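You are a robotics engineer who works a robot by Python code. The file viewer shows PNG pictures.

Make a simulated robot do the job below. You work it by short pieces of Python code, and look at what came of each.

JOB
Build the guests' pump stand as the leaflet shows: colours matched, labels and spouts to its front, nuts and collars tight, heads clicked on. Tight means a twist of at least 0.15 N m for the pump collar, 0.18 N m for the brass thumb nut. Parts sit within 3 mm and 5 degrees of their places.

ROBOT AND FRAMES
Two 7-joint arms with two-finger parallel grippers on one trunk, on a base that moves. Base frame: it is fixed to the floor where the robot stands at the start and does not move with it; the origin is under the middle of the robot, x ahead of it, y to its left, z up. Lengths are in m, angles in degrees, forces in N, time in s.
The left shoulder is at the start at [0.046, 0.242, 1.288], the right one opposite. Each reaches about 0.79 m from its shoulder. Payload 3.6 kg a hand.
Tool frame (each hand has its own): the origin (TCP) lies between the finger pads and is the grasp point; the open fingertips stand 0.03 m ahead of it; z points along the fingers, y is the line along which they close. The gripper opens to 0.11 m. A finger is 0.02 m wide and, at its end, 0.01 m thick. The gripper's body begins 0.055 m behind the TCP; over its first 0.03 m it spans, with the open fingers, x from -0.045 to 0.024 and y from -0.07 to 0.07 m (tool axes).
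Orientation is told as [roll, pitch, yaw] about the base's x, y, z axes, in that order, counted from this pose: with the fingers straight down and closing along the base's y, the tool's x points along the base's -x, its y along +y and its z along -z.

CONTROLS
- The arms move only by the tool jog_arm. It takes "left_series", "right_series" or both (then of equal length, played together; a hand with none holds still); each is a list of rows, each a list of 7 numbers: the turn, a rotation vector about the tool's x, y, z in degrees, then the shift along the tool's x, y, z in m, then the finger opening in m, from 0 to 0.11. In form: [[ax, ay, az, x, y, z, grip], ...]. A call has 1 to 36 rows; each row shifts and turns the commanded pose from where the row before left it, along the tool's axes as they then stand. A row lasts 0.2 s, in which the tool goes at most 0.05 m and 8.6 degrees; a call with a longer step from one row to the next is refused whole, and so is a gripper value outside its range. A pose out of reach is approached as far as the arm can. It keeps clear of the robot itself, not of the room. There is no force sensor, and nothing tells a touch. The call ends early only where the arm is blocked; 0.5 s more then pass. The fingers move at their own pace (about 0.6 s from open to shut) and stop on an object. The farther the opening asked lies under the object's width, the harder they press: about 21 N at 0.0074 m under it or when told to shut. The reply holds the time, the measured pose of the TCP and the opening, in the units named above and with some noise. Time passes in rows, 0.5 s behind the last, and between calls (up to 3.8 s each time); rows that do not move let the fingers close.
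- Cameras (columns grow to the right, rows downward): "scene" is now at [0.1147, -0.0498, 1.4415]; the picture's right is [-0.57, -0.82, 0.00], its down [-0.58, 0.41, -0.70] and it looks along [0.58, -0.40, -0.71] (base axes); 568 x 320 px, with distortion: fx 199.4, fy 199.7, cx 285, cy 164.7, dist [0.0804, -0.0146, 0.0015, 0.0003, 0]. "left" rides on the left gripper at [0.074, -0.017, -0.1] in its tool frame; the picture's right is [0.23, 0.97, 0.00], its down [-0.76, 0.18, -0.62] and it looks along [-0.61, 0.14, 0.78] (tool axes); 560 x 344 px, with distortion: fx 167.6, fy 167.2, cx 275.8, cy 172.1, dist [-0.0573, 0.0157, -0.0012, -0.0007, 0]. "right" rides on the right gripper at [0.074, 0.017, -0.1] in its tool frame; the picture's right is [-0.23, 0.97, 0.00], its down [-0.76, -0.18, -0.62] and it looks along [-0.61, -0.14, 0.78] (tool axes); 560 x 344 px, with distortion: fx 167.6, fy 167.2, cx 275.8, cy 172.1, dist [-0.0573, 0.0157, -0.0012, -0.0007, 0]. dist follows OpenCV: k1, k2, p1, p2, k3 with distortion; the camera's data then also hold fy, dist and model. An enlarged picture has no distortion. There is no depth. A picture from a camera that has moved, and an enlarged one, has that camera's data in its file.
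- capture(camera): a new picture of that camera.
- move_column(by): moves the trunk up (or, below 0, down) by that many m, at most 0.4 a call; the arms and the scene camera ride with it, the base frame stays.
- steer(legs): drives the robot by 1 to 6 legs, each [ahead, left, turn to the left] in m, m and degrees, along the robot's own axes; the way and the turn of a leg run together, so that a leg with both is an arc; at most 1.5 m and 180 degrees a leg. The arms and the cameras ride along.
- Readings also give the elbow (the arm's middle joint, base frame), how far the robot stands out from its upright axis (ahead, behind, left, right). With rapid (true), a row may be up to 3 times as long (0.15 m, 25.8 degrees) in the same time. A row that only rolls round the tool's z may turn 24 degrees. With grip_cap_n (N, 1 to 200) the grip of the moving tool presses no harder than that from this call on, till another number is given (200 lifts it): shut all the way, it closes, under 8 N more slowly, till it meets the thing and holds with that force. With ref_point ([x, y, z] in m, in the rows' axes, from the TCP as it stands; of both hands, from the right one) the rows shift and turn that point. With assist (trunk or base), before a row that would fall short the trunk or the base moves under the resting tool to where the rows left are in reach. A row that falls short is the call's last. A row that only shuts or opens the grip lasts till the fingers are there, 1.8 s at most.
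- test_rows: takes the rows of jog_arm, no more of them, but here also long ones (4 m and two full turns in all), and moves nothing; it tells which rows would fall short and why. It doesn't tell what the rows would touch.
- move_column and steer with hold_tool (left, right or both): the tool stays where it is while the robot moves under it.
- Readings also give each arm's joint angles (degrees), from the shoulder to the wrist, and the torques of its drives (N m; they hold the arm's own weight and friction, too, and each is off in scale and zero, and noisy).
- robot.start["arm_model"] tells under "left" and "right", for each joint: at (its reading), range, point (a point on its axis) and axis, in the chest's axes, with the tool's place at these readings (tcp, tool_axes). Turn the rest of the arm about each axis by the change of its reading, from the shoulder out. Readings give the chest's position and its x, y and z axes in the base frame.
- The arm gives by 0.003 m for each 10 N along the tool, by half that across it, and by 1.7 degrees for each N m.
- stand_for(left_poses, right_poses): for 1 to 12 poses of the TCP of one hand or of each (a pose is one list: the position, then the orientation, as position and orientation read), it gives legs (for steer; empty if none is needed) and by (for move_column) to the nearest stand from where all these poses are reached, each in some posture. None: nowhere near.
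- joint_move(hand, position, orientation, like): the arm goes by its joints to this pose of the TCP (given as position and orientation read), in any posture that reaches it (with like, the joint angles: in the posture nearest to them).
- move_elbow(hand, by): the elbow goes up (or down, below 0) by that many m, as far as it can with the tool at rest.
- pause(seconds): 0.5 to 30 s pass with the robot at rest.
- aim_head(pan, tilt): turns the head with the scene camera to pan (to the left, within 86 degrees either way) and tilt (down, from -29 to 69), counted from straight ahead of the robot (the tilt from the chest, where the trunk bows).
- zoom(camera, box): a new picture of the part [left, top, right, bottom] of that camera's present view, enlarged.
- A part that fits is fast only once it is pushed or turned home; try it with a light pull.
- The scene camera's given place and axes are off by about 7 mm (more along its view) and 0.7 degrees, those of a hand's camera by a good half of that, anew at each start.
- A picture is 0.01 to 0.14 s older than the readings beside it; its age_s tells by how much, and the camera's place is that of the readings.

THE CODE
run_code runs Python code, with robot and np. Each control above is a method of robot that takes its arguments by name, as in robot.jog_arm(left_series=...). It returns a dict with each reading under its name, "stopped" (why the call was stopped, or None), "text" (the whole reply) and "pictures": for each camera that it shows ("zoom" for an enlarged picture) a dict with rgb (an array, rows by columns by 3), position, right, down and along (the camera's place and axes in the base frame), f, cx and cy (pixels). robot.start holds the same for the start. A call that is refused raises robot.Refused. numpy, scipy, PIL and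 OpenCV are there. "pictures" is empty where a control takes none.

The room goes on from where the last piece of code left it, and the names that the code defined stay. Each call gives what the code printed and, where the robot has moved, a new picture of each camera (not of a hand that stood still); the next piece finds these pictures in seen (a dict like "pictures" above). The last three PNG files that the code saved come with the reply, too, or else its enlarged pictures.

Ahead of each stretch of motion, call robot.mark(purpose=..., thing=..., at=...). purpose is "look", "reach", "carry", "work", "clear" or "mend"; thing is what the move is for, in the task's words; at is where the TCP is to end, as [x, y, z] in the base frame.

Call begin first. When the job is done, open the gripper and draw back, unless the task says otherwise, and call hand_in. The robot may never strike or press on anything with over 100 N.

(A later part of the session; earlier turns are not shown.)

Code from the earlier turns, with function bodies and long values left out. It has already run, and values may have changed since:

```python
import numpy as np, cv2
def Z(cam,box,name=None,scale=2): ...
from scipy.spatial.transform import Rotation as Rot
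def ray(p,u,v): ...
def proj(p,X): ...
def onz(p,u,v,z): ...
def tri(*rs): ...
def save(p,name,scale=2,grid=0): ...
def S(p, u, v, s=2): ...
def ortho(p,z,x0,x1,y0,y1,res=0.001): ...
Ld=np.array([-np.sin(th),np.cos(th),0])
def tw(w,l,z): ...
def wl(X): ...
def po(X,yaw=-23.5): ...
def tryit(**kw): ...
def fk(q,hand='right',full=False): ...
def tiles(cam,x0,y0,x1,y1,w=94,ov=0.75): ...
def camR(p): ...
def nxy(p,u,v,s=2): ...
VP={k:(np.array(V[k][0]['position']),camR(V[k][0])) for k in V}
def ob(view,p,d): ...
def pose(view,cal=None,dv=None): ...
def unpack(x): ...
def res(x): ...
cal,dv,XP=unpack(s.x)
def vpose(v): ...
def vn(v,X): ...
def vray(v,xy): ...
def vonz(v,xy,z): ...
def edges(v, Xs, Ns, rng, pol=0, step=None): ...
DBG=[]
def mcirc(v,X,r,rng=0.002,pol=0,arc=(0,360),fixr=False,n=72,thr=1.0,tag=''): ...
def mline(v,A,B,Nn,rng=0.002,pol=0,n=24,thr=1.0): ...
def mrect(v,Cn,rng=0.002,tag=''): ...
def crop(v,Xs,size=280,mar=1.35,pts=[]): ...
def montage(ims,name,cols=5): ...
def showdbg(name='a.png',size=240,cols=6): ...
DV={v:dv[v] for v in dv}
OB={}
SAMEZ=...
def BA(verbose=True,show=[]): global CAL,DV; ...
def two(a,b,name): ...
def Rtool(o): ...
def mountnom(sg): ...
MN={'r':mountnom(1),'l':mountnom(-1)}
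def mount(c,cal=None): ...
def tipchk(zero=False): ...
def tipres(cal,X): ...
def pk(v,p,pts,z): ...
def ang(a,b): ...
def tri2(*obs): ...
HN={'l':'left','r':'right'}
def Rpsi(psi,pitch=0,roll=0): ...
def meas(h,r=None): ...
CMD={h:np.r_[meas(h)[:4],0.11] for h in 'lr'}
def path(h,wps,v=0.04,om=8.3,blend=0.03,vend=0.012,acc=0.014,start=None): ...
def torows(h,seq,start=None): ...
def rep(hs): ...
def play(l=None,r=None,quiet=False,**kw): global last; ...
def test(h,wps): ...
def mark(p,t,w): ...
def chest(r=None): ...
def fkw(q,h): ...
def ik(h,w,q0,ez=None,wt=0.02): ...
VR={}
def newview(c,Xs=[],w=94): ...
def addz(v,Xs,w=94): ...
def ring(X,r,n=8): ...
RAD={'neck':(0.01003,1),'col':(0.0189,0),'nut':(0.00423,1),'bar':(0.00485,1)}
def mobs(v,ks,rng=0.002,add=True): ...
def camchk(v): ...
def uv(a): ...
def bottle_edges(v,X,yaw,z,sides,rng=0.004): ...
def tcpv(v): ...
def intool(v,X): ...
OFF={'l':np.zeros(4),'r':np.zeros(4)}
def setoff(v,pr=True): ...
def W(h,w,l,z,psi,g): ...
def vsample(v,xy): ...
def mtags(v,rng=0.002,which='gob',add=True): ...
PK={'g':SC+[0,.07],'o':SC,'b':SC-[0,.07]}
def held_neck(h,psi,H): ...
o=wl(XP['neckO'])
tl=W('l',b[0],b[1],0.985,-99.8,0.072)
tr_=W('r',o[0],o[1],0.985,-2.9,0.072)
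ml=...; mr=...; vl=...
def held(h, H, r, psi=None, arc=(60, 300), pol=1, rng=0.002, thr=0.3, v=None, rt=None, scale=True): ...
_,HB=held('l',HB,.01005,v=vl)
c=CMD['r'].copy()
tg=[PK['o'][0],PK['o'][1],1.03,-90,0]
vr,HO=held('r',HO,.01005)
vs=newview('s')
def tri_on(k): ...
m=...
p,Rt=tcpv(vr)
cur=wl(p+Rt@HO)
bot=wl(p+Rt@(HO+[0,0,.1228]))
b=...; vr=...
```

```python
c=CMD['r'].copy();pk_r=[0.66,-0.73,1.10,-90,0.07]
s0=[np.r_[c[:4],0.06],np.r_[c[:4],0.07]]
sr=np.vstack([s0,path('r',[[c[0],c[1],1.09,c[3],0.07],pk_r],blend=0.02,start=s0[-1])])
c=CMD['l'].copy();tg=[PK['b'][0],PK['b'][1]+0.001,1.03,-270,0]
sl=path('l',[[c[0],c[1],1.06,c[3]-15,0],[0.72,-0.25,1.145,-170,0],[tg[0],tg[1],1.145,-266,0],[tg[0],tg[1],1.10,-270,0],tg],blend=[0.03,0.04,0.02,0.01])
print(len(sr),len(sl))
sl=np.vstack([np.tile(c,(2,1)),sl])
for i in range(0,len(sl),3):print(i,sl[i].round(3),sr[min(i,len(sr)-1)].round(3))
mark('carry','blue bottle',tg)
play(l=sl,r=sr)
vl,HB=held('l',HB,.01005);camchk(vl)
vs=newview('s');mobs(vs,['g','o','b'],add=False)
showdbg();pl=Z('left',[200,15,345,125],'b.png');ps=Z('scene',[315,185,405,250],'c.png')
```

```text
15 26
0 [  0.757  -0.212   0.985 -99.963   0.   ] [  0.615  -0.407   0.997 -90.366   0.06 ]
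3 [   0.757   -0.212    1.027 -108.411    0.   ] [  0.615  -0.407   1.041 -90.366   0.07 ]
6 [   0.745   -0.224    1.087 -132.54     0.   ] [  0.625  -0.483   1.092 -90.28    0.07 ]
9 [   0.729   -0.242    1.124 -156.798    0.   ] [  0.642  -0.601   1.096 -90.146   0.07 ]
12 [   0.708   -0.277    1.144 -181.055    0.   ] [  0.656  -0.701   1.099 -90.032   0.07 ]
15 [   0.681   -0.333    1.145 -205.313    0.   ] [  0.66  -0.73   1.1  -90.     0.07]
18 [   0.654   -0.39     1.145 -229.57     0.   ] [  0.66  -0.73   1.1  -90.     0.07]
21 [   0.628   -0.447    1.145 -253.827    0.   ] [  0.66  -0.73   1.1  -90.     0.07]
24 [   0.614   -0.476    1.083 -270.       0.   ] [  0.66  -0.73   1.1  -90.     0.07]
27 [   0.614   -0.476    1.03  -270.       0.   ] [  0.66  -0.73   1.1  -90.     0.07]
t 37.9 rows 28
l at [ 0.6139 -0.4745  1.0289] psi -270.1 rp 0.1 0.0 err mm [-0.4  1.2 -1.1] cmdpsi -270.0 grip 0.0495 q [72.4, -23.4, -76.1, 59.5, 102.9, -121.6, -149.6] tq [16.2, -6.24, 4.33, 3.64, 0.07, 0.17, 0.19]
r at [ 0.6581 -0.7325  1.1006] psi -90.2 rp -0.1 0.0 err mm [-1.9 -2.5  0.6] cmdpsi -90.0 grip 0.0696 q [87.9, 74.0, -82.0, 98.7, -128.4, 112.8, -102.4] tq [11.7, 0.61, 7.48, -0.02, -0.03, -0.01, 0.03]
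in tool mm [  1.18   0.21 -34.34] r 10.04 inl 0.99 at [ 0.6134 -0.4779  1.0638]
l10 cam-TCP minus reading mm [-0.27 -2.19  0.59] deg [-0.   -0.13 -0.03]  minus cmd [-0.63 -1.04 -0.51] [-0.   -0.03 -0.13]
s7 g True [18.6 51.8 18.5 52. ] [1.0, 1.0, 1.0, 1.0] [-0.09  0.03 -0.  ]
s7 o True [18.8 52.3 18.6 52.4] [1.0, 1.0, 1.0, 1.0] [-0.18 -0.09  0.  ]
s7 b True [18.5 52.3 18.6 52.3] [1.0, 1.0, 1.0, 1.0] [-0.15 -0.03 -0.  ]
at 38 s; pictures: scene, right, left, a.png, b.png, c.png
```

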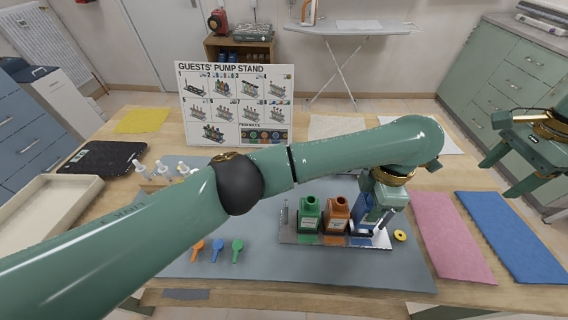

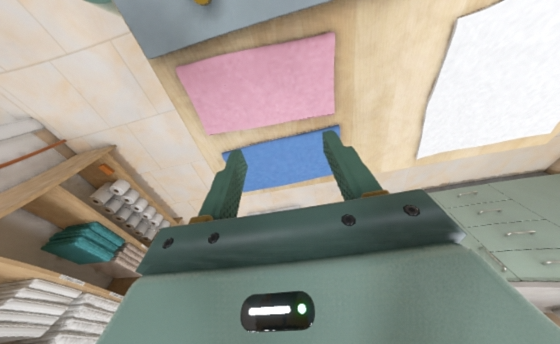

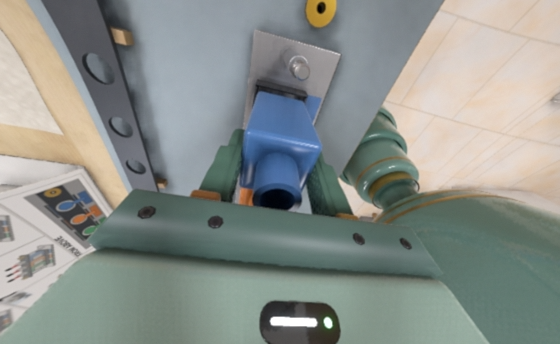

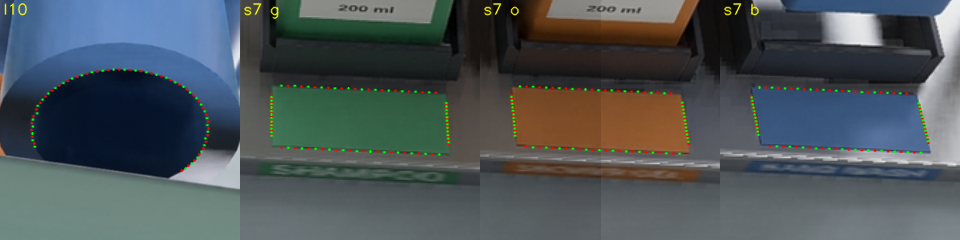

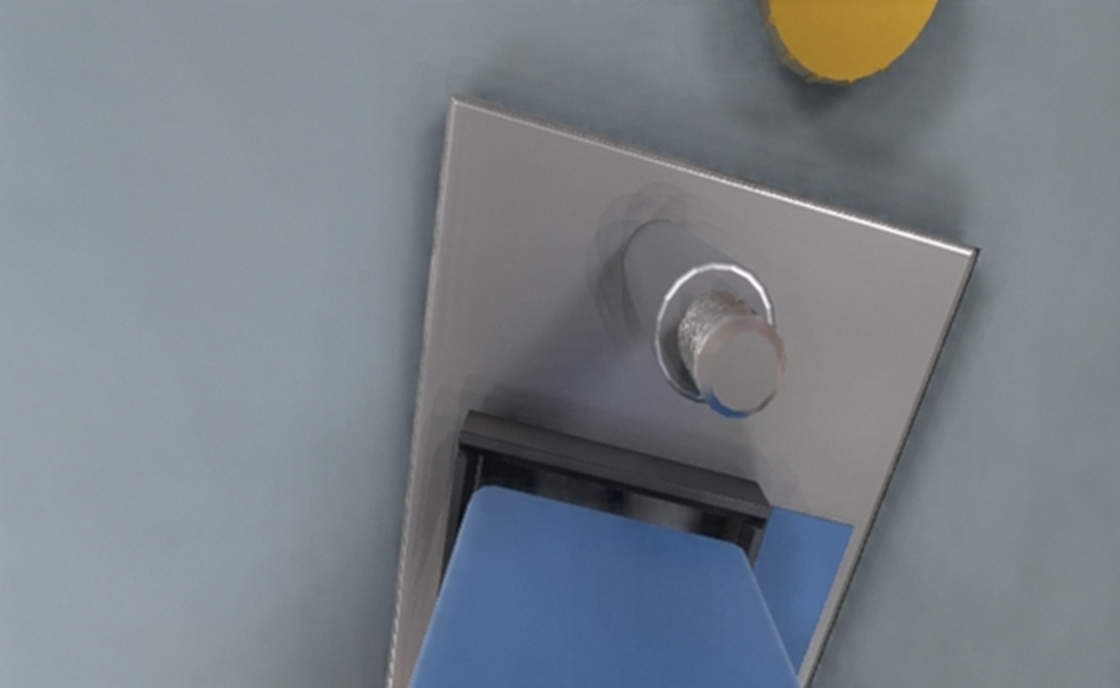

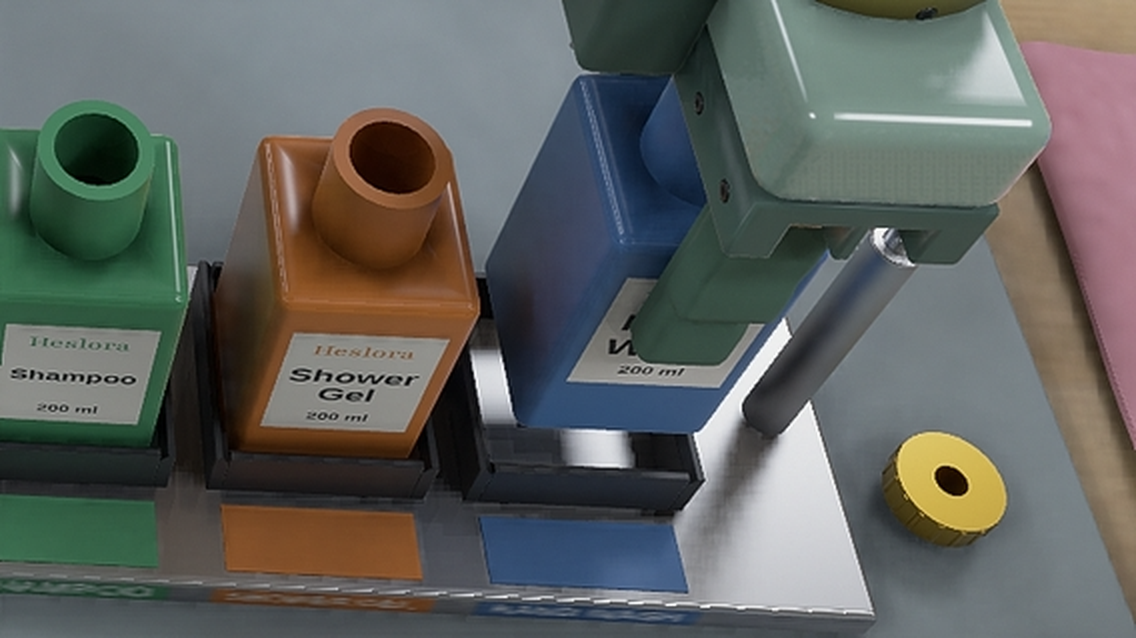

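```python
OB[vl,'postR']=(nxy(pl,741,370),0.001);OB[vl,'bFR']=(nxy(pl,854,526),0.001)
mobs(vl,['nutR','hole-7','hole0'],0.003)
XP['neck2']=tw(*PK['o'],1.0307);mobs(vs,['neck1','neck2']);showdbg()
BA(1,show=['neck1','postR','postL']);setoff(vl);p,Rt=tcpv(vl);cur=wl(p+Rt@HB);bot=wl(p+Rt@(HB+[0,0,.1228]));print(cur,bot)
if np.abs(bot[:2]-PK['b']).max()<0.003:
    d=np.r_[PK['b']-bot[:2],1.0305-cur[2]];a=CMD['l'].copy();a[:2]+=d[:2];a[2]-=0.008;a[3]-=OFF['l'][3];b=a.copy();b[2]=CMD['l'][2]+d[2]
    mark('carry','blue bottle',b)
    play(l=path('l',[a,b],v=0.012,vend=0.006,blend=0.003))
    vl,H2=held('l',HB,.01005);mobs(vl,['hole-7','hole0'],add=False);DBG.clear()
    ps=Z('scene',[315,185,405,250],'c.png')
```

```text
l10 nutR r 4.32 inl 1.00 [-0.8  0.   0. ]
l10 hole-7 r 15.19 inl 0.81 [-0.32 -0.22  0.  ]
l10 hole0 r 15.29 inl 0.76 [-0.41 -0.49  0.  ]
s7 neck1 r 10.06 inl 1.00 [-0.04  0.08  0.  ]
s7 neck2 r 10.08 inl 1.00 [ 0.21 -0.33  0.  ]
rms 0.39 outliers []
s [0.24 0.26 0.04] [-0.17  1.29 -2.19] +- [0.07 0.06 0.05] [0.65 1.18 1.2 ]
r [ 0.38 -0.1   0.1 ] [-5.44 -0.07  0.59] +- [0.06 0.06 0.05] [0.2  0.92 1.14]
l [-0.59 -0.21  0.36] [0.22 0.17 5.09] +- [0.07 0.07 0.06] [0.22 0.92 1.14]
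neck1 [ 0.613  -0.3367  1.0315] [0.33 0.3  1.56]
postR [ 0.6133 -0.5368  1.0254] [0.35 0.36 1.48]
postL [ 0.6143 -0.2771  1.0253] [0.33 0.28 1.48]
l10 true-cmd mm [-0.14 -1.17 -0.57] deg [ 0.02 -0.03 -0.09]
[ 0.6139 -0.4781  1.0638] [ 0.614 -0.478  0.941]
t 39.0 rows 4
l at [ 0.6148 -0.474   0.9975] psi -270.1 rp 0.1 0.1 err mm [0.2 0.4 0.8] cmdpsi -269.9 grip 0.0495 q [68.7, -23.0, -77.5, 58.2, 97.6, -117.3, -153.5] tq [16.01, -5.32, 3.85, 3.97, 0.07, -0.23, 0.16]
in tool mm [  1.17   0.16 -34.42] r 10.05 inl 0.96 at [ 0.6132 -0.4742  1.033 ]
l11 hole-7 r 15.29 inl 0.79 [-0.02  1.96  0.  ]
l11 hole0 r 15.36 inl 0.74 [-0.03  2.24  0.  ]
at 39 s; pictures: scene, left, a.png, c.png
```

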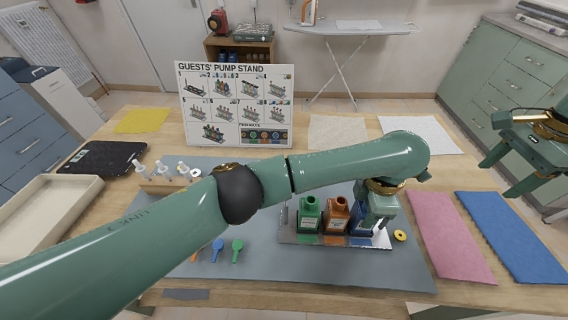

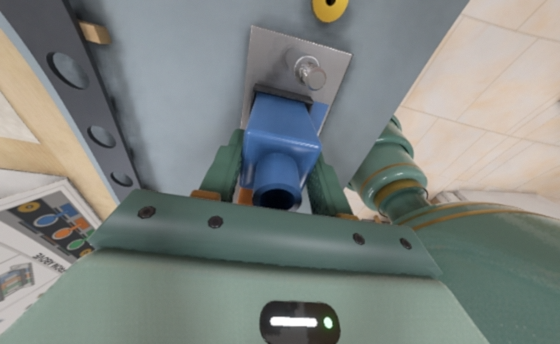

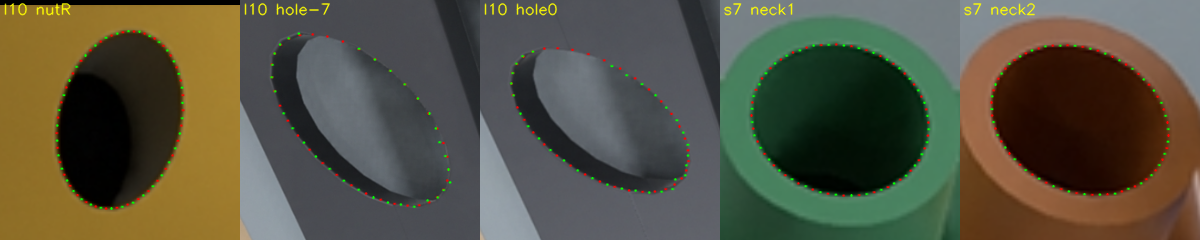

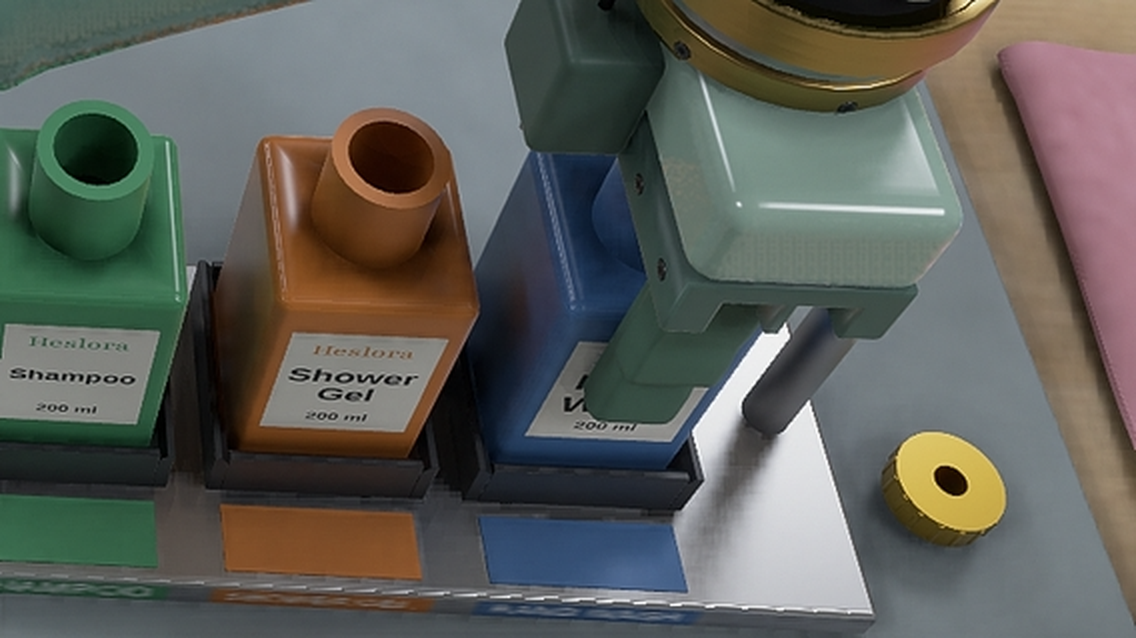

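```python
c=CMD['l'].copy();n=wl(XP['nutL']);print(n,wl(XP['hole0']),wl(XP['barL']),wl(XP['barR']))
s0=[np.r_[c[:4],0.06],np.r_[c[:4],0.07]]
tl=[n[0],n[1],1.085,-160,0.046]
sl=np.vstack([s0,path('l',[[c[0],c[1],1.095,c[3],0.07],[0.68,-0.2,1.11,-215,0.06],tl],blend=[0.02,0.08],start=s0[-1])])
b=wl(XP['hole0']);tr_=[b[0],b[1],0.985,-90,0.066]
sr=path('r',[[0.79,-0.50,1.09,-90,0.066],[b[0],b[1],1.04,-90,0.066],tr_],blend=[0.06,0.03])
print(len(sl),len(sr))
sr=np.vstack([np.tile(CMD['r'],(len(sl)-len(sr)+1,1)),sr])
test('l',[sl[6],sl[12],tl,[n[0],n[1],.925,-160,.046]]);test('r',[sr[-6],tr_,[b[0],b[1],.936,-90,.06]])
for i in range(0,len(sr),3):print(i,sl[min(i,len(sl)-1)].round(3),sr[i].round(3))
```

```text
[0.8003 0.09   0.9137] [ 0.817  -0.4111  0.9156] [ 0.8171 -0.2811  0.9157] [ 0.8168 -0.5412  0.9157]
22 14
every row is in reach
right hand would fall short: row 3 (row 3: the arm would meet the other arm; short by 0.024 m and 0.0 degrees; the last pose is in reach with the trunk moved by -0.1 m; with assist the robot looks for a place from which the rows are in reach)
0 [   0.615   -0.474    0.997 -269.909    0.06 ] [  0.66  -0.73   1.1  -90.     0.07]
3 [   0.615   -0.474    1.04  -269.909    0.07 ] [  0.66  -0.73   1.1  -90.     0.07]
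6 [   0.631   -0.406    1.099 -256.197    0.068] [  0.66  -0.73   1.1  -90.     0.07]
9 [   0.658   -0.29     1.105 -233.078    0.063] [  0.667  -0.718   1.099 -90.      0.07 ]
12 [   0.691   -0.176    1.107 -210.577    0.059] [  0.716  -0.632   1.096 -90.      0.068]
15 [   0.736   -0.066    1.098 -189.606    0.054] [  0.77   -0.534   1.091 -90.      0.067]
18 [   0.779    0.039    1.089 -169.667    0.048] [  0.809  -0.437   1.055 -90.      0.066]
21 [   0.8      0.09     1.085 -160.       0.046] [  0.817  -0.411   0.994 -90.      0.066]
at 39 s; pictures: scene
```

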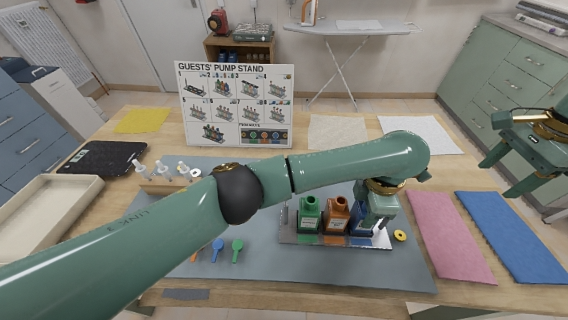

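```python
tl=[n[0]+0.001,n[1],1.0,-160,0.046]
sl=np.vstack([s0,path('l',[[c[0],c[1],1.095,c[3],0.07],[0.69,-0.2,1.11,-215,0.06],[n[0]+.001,n[1],1.10,-160,0.046],tl],blend=[0.02,0.08,0.03],start=s0[-1])])
mark('reach','the bar and the brass thumb nut',tr_)
play(l=sl,r=sr)
vl=newview('l');mobs(vl,['nutL','colL'],0.003);vr=newview('r');mobs(vr,['hole7','hole0','barL'],0.003);camchk(vl);camchk(vr)
vs=newview('s');XP['neck3']=tw(*PK['b'],1.031);mobs(vs,['neck1','neck2','neck3']);mobs(vs,['g','o','b'])
showdbg();ps=Z('scene',[275,180,405,253],'c.png')
```

```text
t 45.0 rows 25
l at [0.8018 0.0899 1.0005] psi -160.2 rp 0.1 -0.2 err mm [ 0.4 -0.2  0.5] cmdpsi -160.0 grip 0.0459 q [75.0, 41.2, -71.6, 57.4, 108.5, -105.3, -112.3] tq [18.91, 1.36, 4.84, 1.73, -0.06, 0.25, 0.04]
r at [ 0.8186 -0.4109  0.9854] psi -89.9 rp -0.1 -0.2 err mm [1.6 0.3 0.4] cmdpsi -90.0 grip 0.0654 q [80.3, 11.0, -84.6, 49.2, -133.1, 100.4, -83.1] tq [21.32, 0.01, 5.4, 1.08, 0.0, 0.02, 0.02]
l12 nutL r 4.27 inl 1.00 [0.73 0.22 0.  ]
l12 colL r 18.98 inl 0.67 [-1.09 -0.63  0.  ]
r8 hole7 r 15.37 inl 0.86 [-1.64 -1.82  0.  ]
r8 hole0 r 15.39 inl 0.99 [-1.76 -1.74  0.  ]
r8 barL none
l12 cam-TCP minus reading mm [ 0.18 -0.33 -0.03] deg [-0.05 -0.04  0.08]  minus cmd [ 0.63 -0.49  0.47] [-0.21  0.11 -0.12]
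r8 cam-TCP minus reading mm [-1.71 -1.29  0.9 ] deg [-0.01 -0.02  0.01]  minus cmd [-0.12 -1.03  1.3 ] [-0.21  0.08  0.11]
s8 neck1 r 10.08 inl 1.00 [-0.02  0.13  0.  ]
s8 neck2 r 10.10 inl 1.00 [ 0.16 -0.45  0.  ]
s8 neck3 r 10.07 inl 1.00 [-0.26  0.15  0.  ]
s8 g True [18.4 51.6 18.4 51.6] [1.0, 1.0, 1.0, 1.0] [ 0.01  0.12 -0.  ]
s8 o True [18.8 52.3 18.7 52.5] [1.0, 1.0, 1.0, 1.0] [-0.1  -0.04  0.  ]
s8 b True [18.6 52.2 18.6 52.3] [1.0, 1.0, 1.0, 1.0] [-0.08  0.03 -0.  ]
at 45 s; pictures: scene, right, left, a.png, c.png
```

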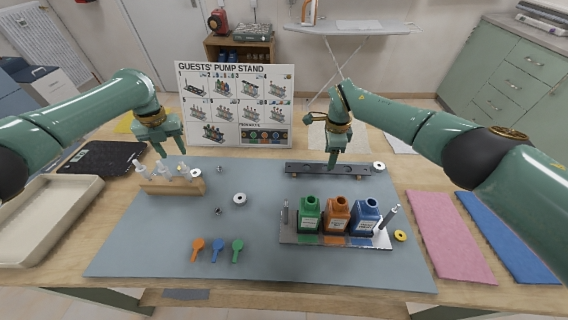

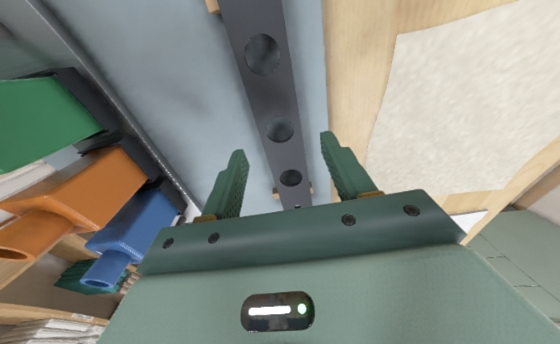

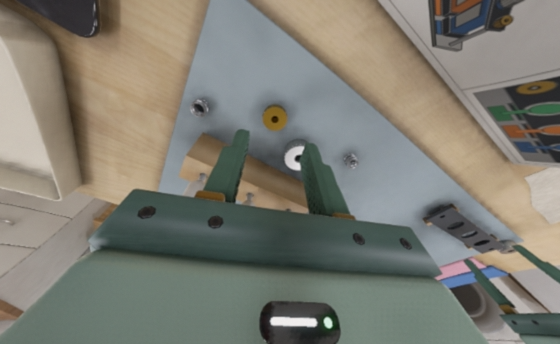

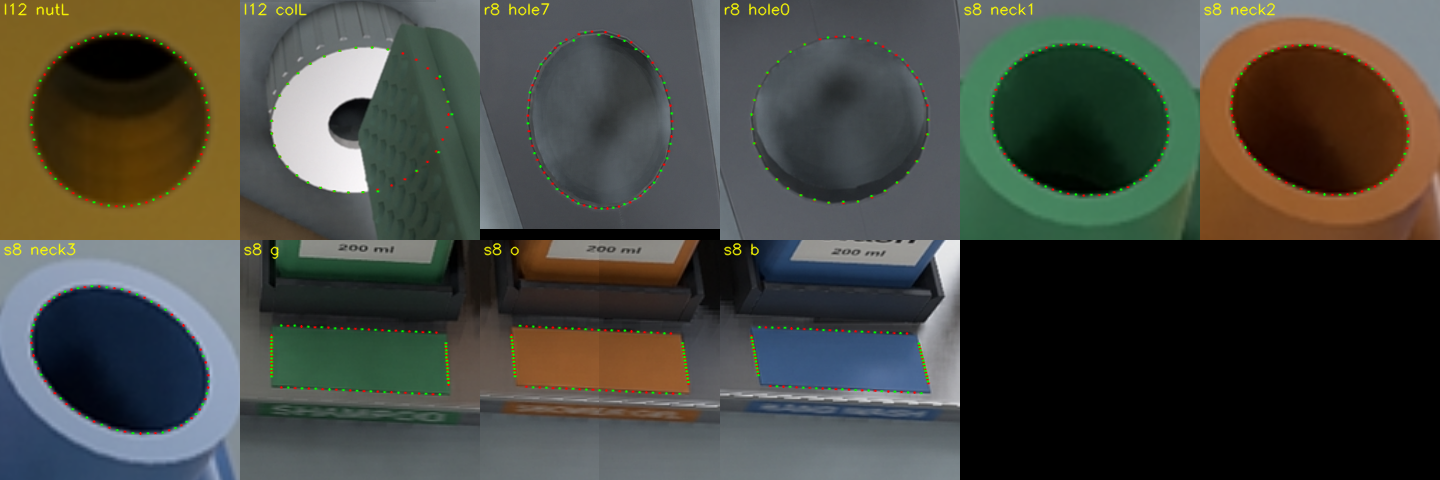

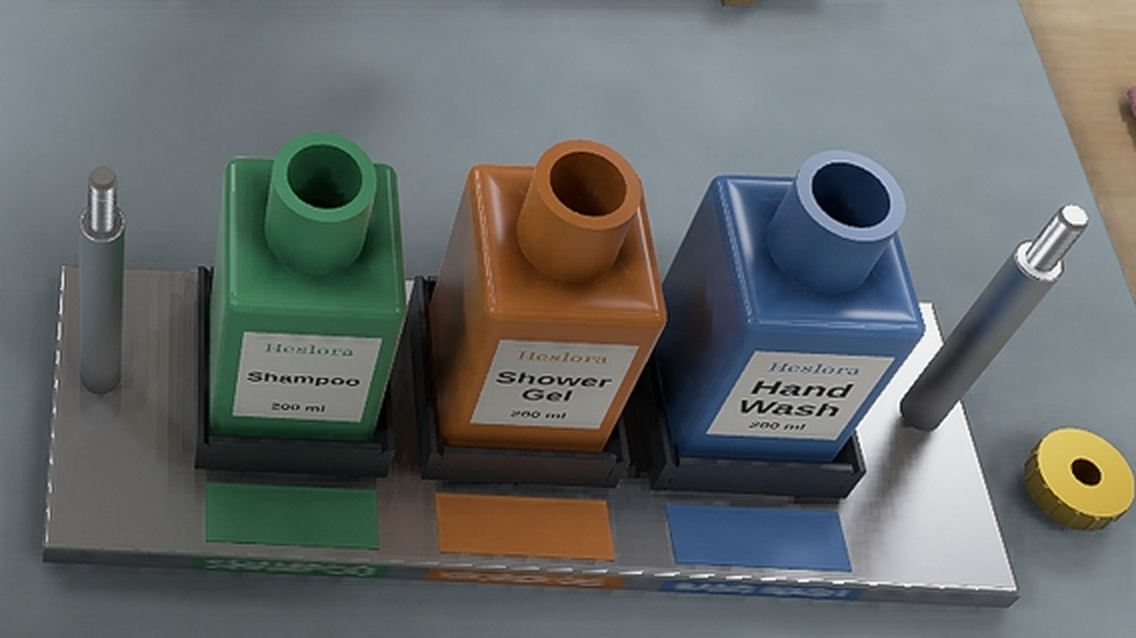

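```python
for k in ['hole-7','barR']:
    addz(vr,ring(XP[k],.017));m=mcirc(vr,XP[k]+tw(-.0017,-.0017,0),RAD['hole' if k[0]=='h' else 'bar'][0],0.0015,tag=k)
    if m:
        print(k,m['r'],m['inl'],wl(m['X']-XP[k])*1000)
        if m['inl']>.75:OB[vr,k]=(m['xy'],0.0006)
OB.pop((vr,'hole7'),None)
addz(vl,ring(XP['colL'],.02));m=mcirc(vl,XP['colL'],0.0189,0.002,arc=(-60,120),fixr=True,tag='colL');print(wl(m['X']-XP['colL'])*1000,m['inl'])
showdbg()
SAMEZ.append(['neck1','neck2','neck3'])
VS=[.0015,.002];BA(1,show=['neck1','nutL','hole0'])
for v in sorted({k[0] for k in OB}):
    if v in VR and v[0]!='s':
        h=v[0];r,c=VR[v];p,R=tcpv(v);t,Rv=VP[v];tn,Rn=MN[h];Xc=t-Rv@Rn.T@tn
        print(v,sum(k[0]==v for k in OB),'true-read',(wl(p-np.array(r[HN[h]+'_position']))*1000).round(1),'true-cam',(wl(p-Xc)*1000).round(1),'true-cmd',((wl(p)-c[h][:3])*1000).round(1),'rot read',wl(Rot.from_matrix(R@Rtool(r[HN[h]+'_orientation']).T).as_rotvec(degrees=True)).round(2),'rot cam',wl(np.degrees(DV[v][:3])).round(2))
```

```text
hole-7 0.015318584389085437 0.9444444444444444 [-1.8088 -1.7603  0.    ]
barR 0.004856432395606068 0.7222222222222222 [-1.7879 -1.9816  0.    ]
[-1.0181 -0.5815  0.    ] 0.6666666666666666
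rms 0.38 outliers []
s [0.23 0.24 0.03] [ 0.19  1.23 -1.86] +- [0.08 0.09 0.08] [1.16 1.47 1.65]
r [ 0.36 -0.08  0.09] [-5.43  0.11  0.62] +- [0.08 0.08 0.08] [0.26 0.94 1.15]
l [-0.6  -0.16  0.35] [0.03 0.12 5.38] +- [0.08 0.09 0.08] [0.28 0.94 1.15]
neck1 [ 0.613  -0.3368  1.0315] [0.66 0.61 1.75]
nutL [0.8013 0.0902 0.9122] [0.99 0.9  1.62]
hole0 [ 0.8167 -0.4111  0.9158] [0.69 0.71 1.63]
l10 5 true-read [ 0.2 -2.5  0.9] true-cam [ 0.5 -0.3  0.3] true-cmd [-0.1 -1.3 -0.2] rot read [ 0.04 -0.12  0.01] rot cam [0.04 0.   0.03]
l12 1 true-read [ 0.9 -0.1 -0.3] true-cam [ 0.7  0.2 -0.3] true-cmd [ 1.4 -0.3  0.2] rot read [-0.05 -0.05  0.08] rot cam [ 0. -0.  0.]
l2 1 true-read [-0.2  0.7  2.3] true-cam [-0.  -0.5 -0.1] true-cmd [-1.4  0.5  0.5] rot read [ 0.07  0.05 -0.08] rot cam [-0.  0. -0.]
l3 1 true-read [-0.7 -0.8  1.9] true-cam [-0.2 -1.7  0.6] true-cmd [-2.4  0.3  0.2] rot read [-0.11 -0.02 -0.16] rot cam [-0.01 -0.   -0.01]
l5 6 true-read [0.5 0.2 1.6] true-cam [ 1.  -0.   0.1] true-cmd [ 0.4  0.1 -0.7] rot read [ 0.04  0.02 -0.01] rot cam [-0.01 -0.04 -0.04]
l6 3 true-read [ 0.6 -0.2 -0.2] true-cam [-0.5  0.   0.5] true-cmd [ 0. -0. -0.] rot read [-0.04  0.04 -0.02] rot cam [-0.    0.03  0.01]
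l7 3 true-read [ 1.1  0.1 -0. ] true-cam [0.4 0.4 0.4] true-cmd [0.3 2.2 0.3] rot read [-0.09 -0.06  0.09] rot cam [ 0.02 -0.01  0.02]
r2 8 true-read [-0.5  1.6  1.2] true-cam [0.2 0.3 0. ] true-cmd [0.1 0.1 0.1] rot read [ 0.02 -0.02  0.05] rot cam [-0.04  0.   -0.02]
r3 4 true-read [-0.2  0.5  0.9] true-cam [-0.7  0.1 -0. ] true-cmd [-0.4  0.6  0.6] rot read [ 0.   -0.14  0.03] rot cam [-0.01  0.   -0.  ]
r6 4 true-read [0.9 1.5 0.3] true-cam [ 0.1 -0.1 -1. ] true-cmd [0.3 0.7 0.9] rot read [0.05 0.01 0.15] rot cam [-0.01  0.01 -0.04]
r7 1 true-read [ 1.1  0.6 -0.1] true-cam [-0.5  1.4 -0. ] true-cmd [-0.5  0.5  0.1] rot read [ 0.19 -0.01  0.  ] rot cam [ 0.  0. -0.]
r8 2 true-read [-0.3  0.5  0.7] true-cam [ 1.4  1.8 -0.2] true-cmd [1.3 0.7 1.1] rot read [-0.01 -0.03  0.02] rot cam [ 0.01 -0.01  0.01]
at 45 s; pictures: a.png
```

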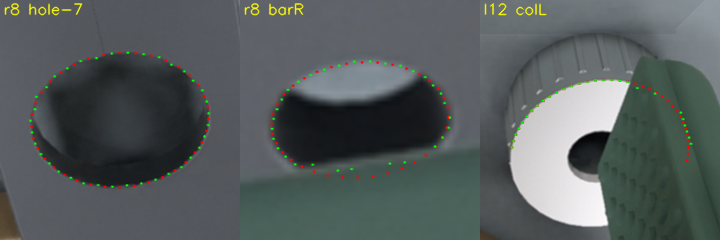

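```python
VS=[.0005,.0008];BA(0);setoff(vl);setoff(vr)
n=wl(XP['nutL']);b=wl(XP['hole0']);by=np.degrees(np.arctan2(-(wl(XP['barL'])-wl(XP['barR']))[0],0.26));print(n,b,by)
tl=W('l',n[0],n[1],0.9262,-160,0.040);tr_=W('r',b[0],b[1],0.9358,-90+by,0.058)
mark('reach','the bar and the brass thumb nut',tr_)
play(l=path('l',[tl],v=0.025),r=path('r',[tr_],v=0.02))
vl,HN_=held('l',np.array([0,0,0.014]),0.01395,arc=(0,360),pol=0,rng=0.003,thr=1)
_,H2=held('l',HN_,0.00425,arc=(0,360),v=vl,scale=False)
vr,HBar=held('r',np.array([0,0,0.020]),0.0153,arc=(0,360),pol=0,rng=0.003,thr=.5)
showdbg();Z('left',[210,100,350,200],'b.png');Z('right',[210,100,350,200],'c.png')
```

```text
l12 true-cmd mm [ 1.2  -0.35  0.25] deg [-0.21  0.11 -0.12]
r8 true-cmd mm [1.18 0.29 1.13] deg [-0.21  0.08  0.11]
[0.8013 0.0902 0.9124] [ 0.8166 -0.4112  0.9159] -0.08334026154737796
t 46.7 rows 5
l at [0.8004 0.0908 0.9271] psi -160.2 rp 0.2 0.0 err mm [0.3 0.3 1.1] cmdpsi -159.9 grip 0.0446 q [68.4, 36.7, -70.7, 48.7, 101.0, -94.5, -121.4] tq [19.26, 2.25, 3.92, 1.89, 0.17, 0.07, 0.2]
r at [ 0.8149 -0.4123  0.9344] psi -89.9 rp -0.3 -0.1 err mm [-0.6 -0.8 -0.3] cmdpsi -90.2 grip 0.0575 q [74.6, 8.0, -82.1, 42.4, -135.5, 95.2, -84.4] tq [20.71, -0.3, 4.29, 1.85, 0.01, -0.01, 0.03]
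in tool mm [-0.74  0.36 15.17] r 13.95 inl 0.90 at [0.801  0.0909 0.9123]
in tool mm [-0.76  0.34 15.17] r 4.34 inl 1.00 at [0.801  0.0909 0.9123]
in tool mm [-0.04  0.71 19.29] r 15.30 inl 0.94 at [ 0.8157 -0.4119  0.9149]
at 47 s; pictures: scene, right, left, a.png, b.png, c.png
```

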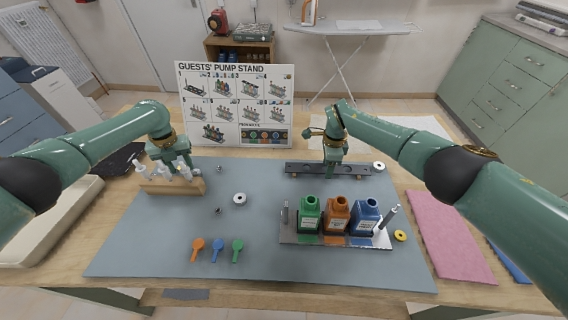

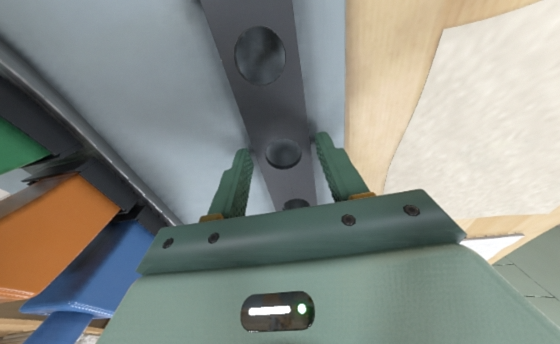

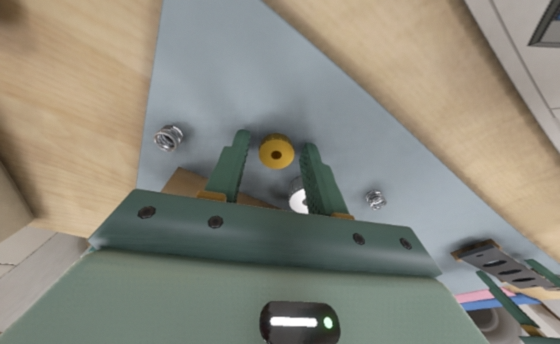

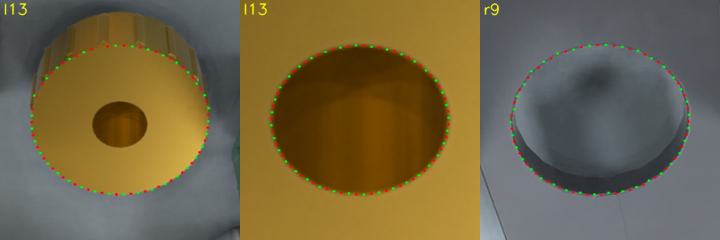

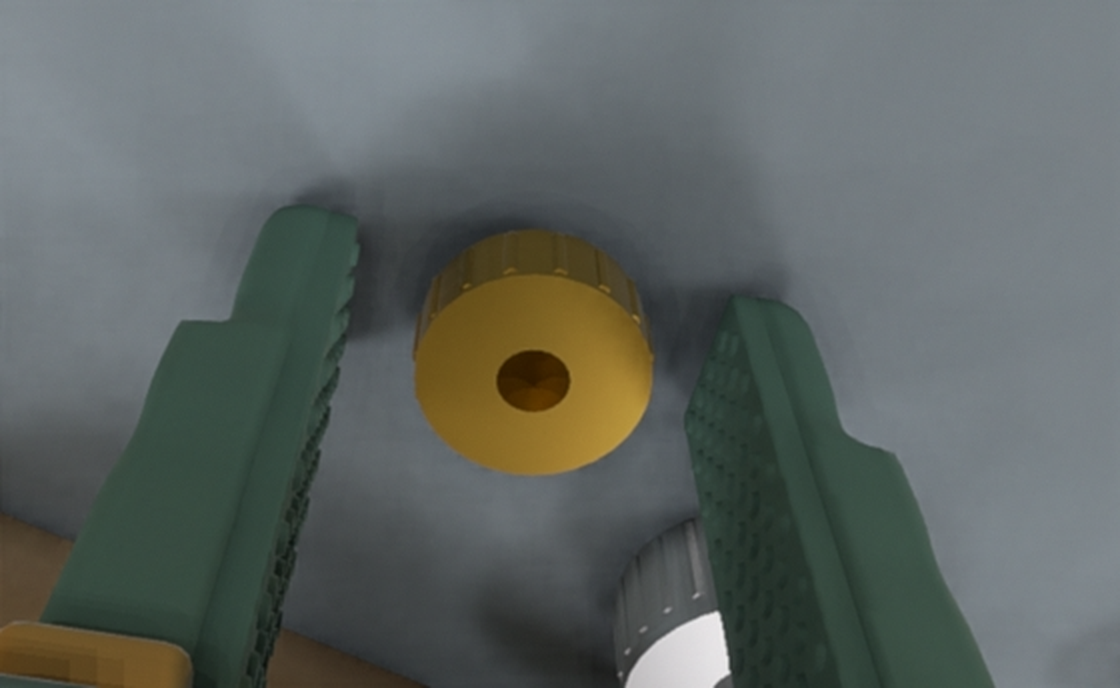

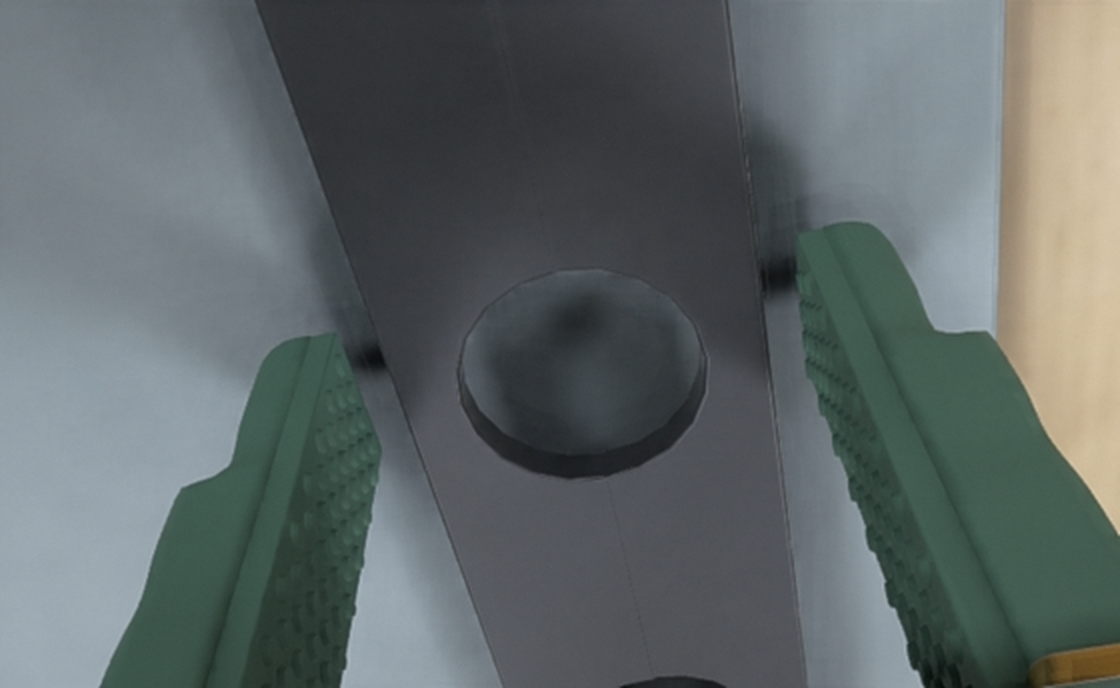

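```python
_path=path
def path(h,wps,start=None,**kw):
    s=np.array(CMD[h] if start is None else start,float);q=_path(h,wps,start=s,**kw)
    gs=np.array([s[4]]+[w[4] for w in wps]);prev=s[4]
    for i in range(len(q)):   # the opening goes in steps, to the waypoint's value it heads for
        g=q[i,4]
        if abs(g-prev)>1e-6:
            cand=gs[(gs-g)*np.sign(g-prev)>=-1e-6];tgt=cand[np.abs(cand-g).argmin()]
        else:tgt=gs[np.abs(gs-g).argmin()]
        prev=g;q[i,4]=tgt
    return q
def tshift(h,d,g=None):
    c=CMD[h].copy();c[:3]+=wl(Rpsi(c[3])@np.array(d,float))
    if g is not None:c[4]=g
    return c
a=tshift('l',[HN_[0],HN_[1],0.0008],0.035);b=tshift('r',[0,HBar[1],-0.0008],0.052)
mark('reach','the bar and the brass thumb nut',b)
play(l=[a,a,np.r_[a[:4],0]],r=[b,b,np.r_[b[:4],0]])
vl,HN_=held('l',HN_*[1,0,1],0.01395,arc=(0,360),pol=0,rng=0.002,thr=1)
vr,HBar=held('r',HBar*[1,0,1],0.0153,arc=(0,360),pol=0,rng=0.002,thr=.5)
_,HBar7=held('r',HBar+[0.07,0,0],0.0153,arc=(0,360),pol=0,rng=0.002,thr=.5,v=vr,scale=False)
showdbg()
```

```text
t 47.8 rows 3
l at [0.7998 0.0906 0.926 ] psi -160.2 rp 0.2 -0.1 err mm [0.3 0.7 0.8] cmdpsi -159.9 grip 0.0268 q [68.2, 36.6, -70.7, 48.8, 101.0, -94.5, -121.2] tq [19.42, 1.72, 3.83, 1.97, -0.06, 0.26, 0.14]
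r at [ 0.8156 -0.4116  0.9359] psi -90.3 rp 0.0 -0.2 err mm [-0.6 -0.1  0.4] cmdpsi -90.2 grip 0.0453 q [74.7, 8.2, -82.1, 42.9, -135.7, 95.1, -83.8] tq [20.23, -0.94, 4.17, 1.24, 0.05, 0.04, 0.0]
in tool mm [-0.14  0.27 14.28] r 13.94 inl 0.79 at [0.7998 0.0911 0.9123]
in tool mm [-0.46 -0.19 21.15] r 15.30 inl 0.96 at [ 0.8163 -0.4117  0.9158]
in tool mm [69.77 -0.39 21.15] r 15.29 inl 0.94 at [ 0.8164 -0.3414  0.9157]
at 48 s; pictures: scene, right, left, a.png
```

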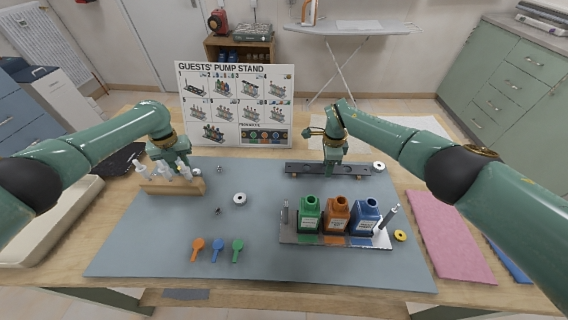

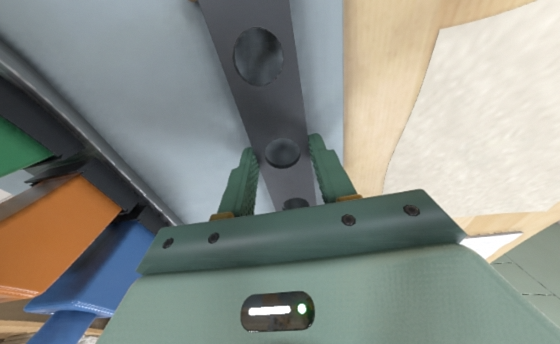

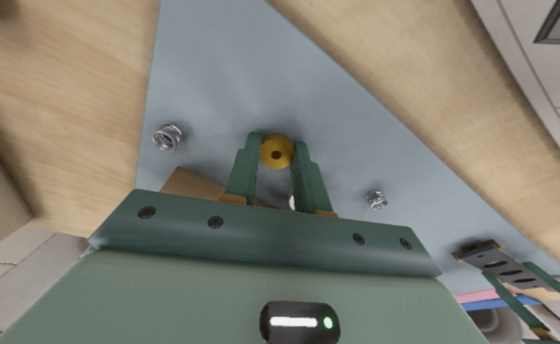

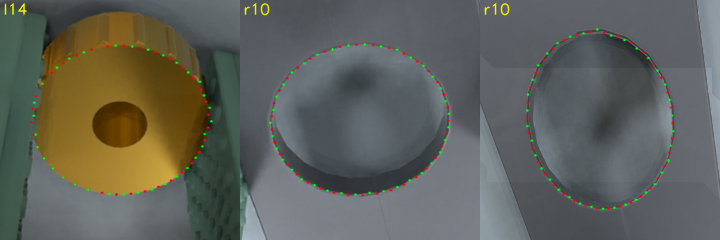

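```python
c=CMD['r'].copy();SC=np.array([0.6138,-0.4069]);tg=[SC[0],SC[1],1.064,-90.0,0]
sr=path('r',[[c[0],c[1],1.0,c[3],0],[0.76,c[1],1.09,-90,0],[tg[0],tg[1],1.09,-90,0],tg],v=0.03,blend=[0.04,0.04,0.015])
c=CMD['l'].copy();tl=[0.62,-0.07,1.10,38,0]
sl=path('l',[[c[0],c[1],1.0,c[3],0],[c[0],c[1],1.10,-125,0],tl],blend=[0.02,0.03])
print(len(sl),len(sr));test('l',[[c[0],c[1],1.10,-125,0],tl,[.6143,-.277,1.08,38,0],[.6143,-.277,1.03,38,0],[.6143,-.277,1.03,-290,0]])
mark('carry','the bar',tg)
play(l=sl,r=sr)
vr,HBar=held('r',HBar,0.0153,arc=(0,360),pol=0,rng=0.0015,thr=.5)
_,HBar7=held('r',HBar+[0.07,0,0],0.0153,arc=(0,360),pol=0,rng=0.0015,thr=.5,v=vr)
vs=newview('s');mobs(vs,['g','o','b'])
showdbg();pr=Z('right',[190,0,350,110],'b.png');ps=Z('scene',[275,170,415,249],'c.png')
```

```text
27 13
every row is in reach
t 53.6 rows 27
l at [ 0.6205 -0.0706  1.1007] psi 37.9 rp -0.3 0.0 err mm [ 0.5 -0.6  0.7] cmdpsi 38.0 grip 0.0268 q [109.3, 52.4, -108.3, 121.1, 123.8, -95.6, 133.8] tq [14.64, -1.58, 5.59, -0.75, 0.12, 0.27, 0.11]
r at [ 0.6135 -0.4064  1.064 ] psi -90.3 rp 0.0 -0.2 err mm [-0.3  0.5  0. ] cmdpsi -90.0 grip 0.0453 q [80.0, 34.3, -80.9, 116.6, -140.0, 118.6, -49.3] tq [15.08, 0.24, 7.2, 1.21, -0.04, -0.04, 0.02]
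in tool mm [-0.3  -0.13 20.86] r 15.30 inl 0.83 at [ 0.6128 -0.4073  1.0434]
in tool mm [69.91 -0.31 20.85] r 15.30 inl 0.93 at [ 0.6128 -0.3371  1.0431]
s9 g True [18.5 51.7 18.4 51.7] [1.0, 1.0, 1.0, 1.0] [ 0.02  0.14 -0.  ]
s9 o True [18.9 52.2 18.8 52.4] [1.0, 1.0, 1.0, 1.0] [ 0.07 -0.01 -0.  ]
s9 b True [18.6 52.2 18.7 52.2] [1.0, 1.0, 1.0, 1.0] [ 0.07 -0.    0.  ]
at 54 s; pictures: scene, right, left, a.png, b.png, c.png
```

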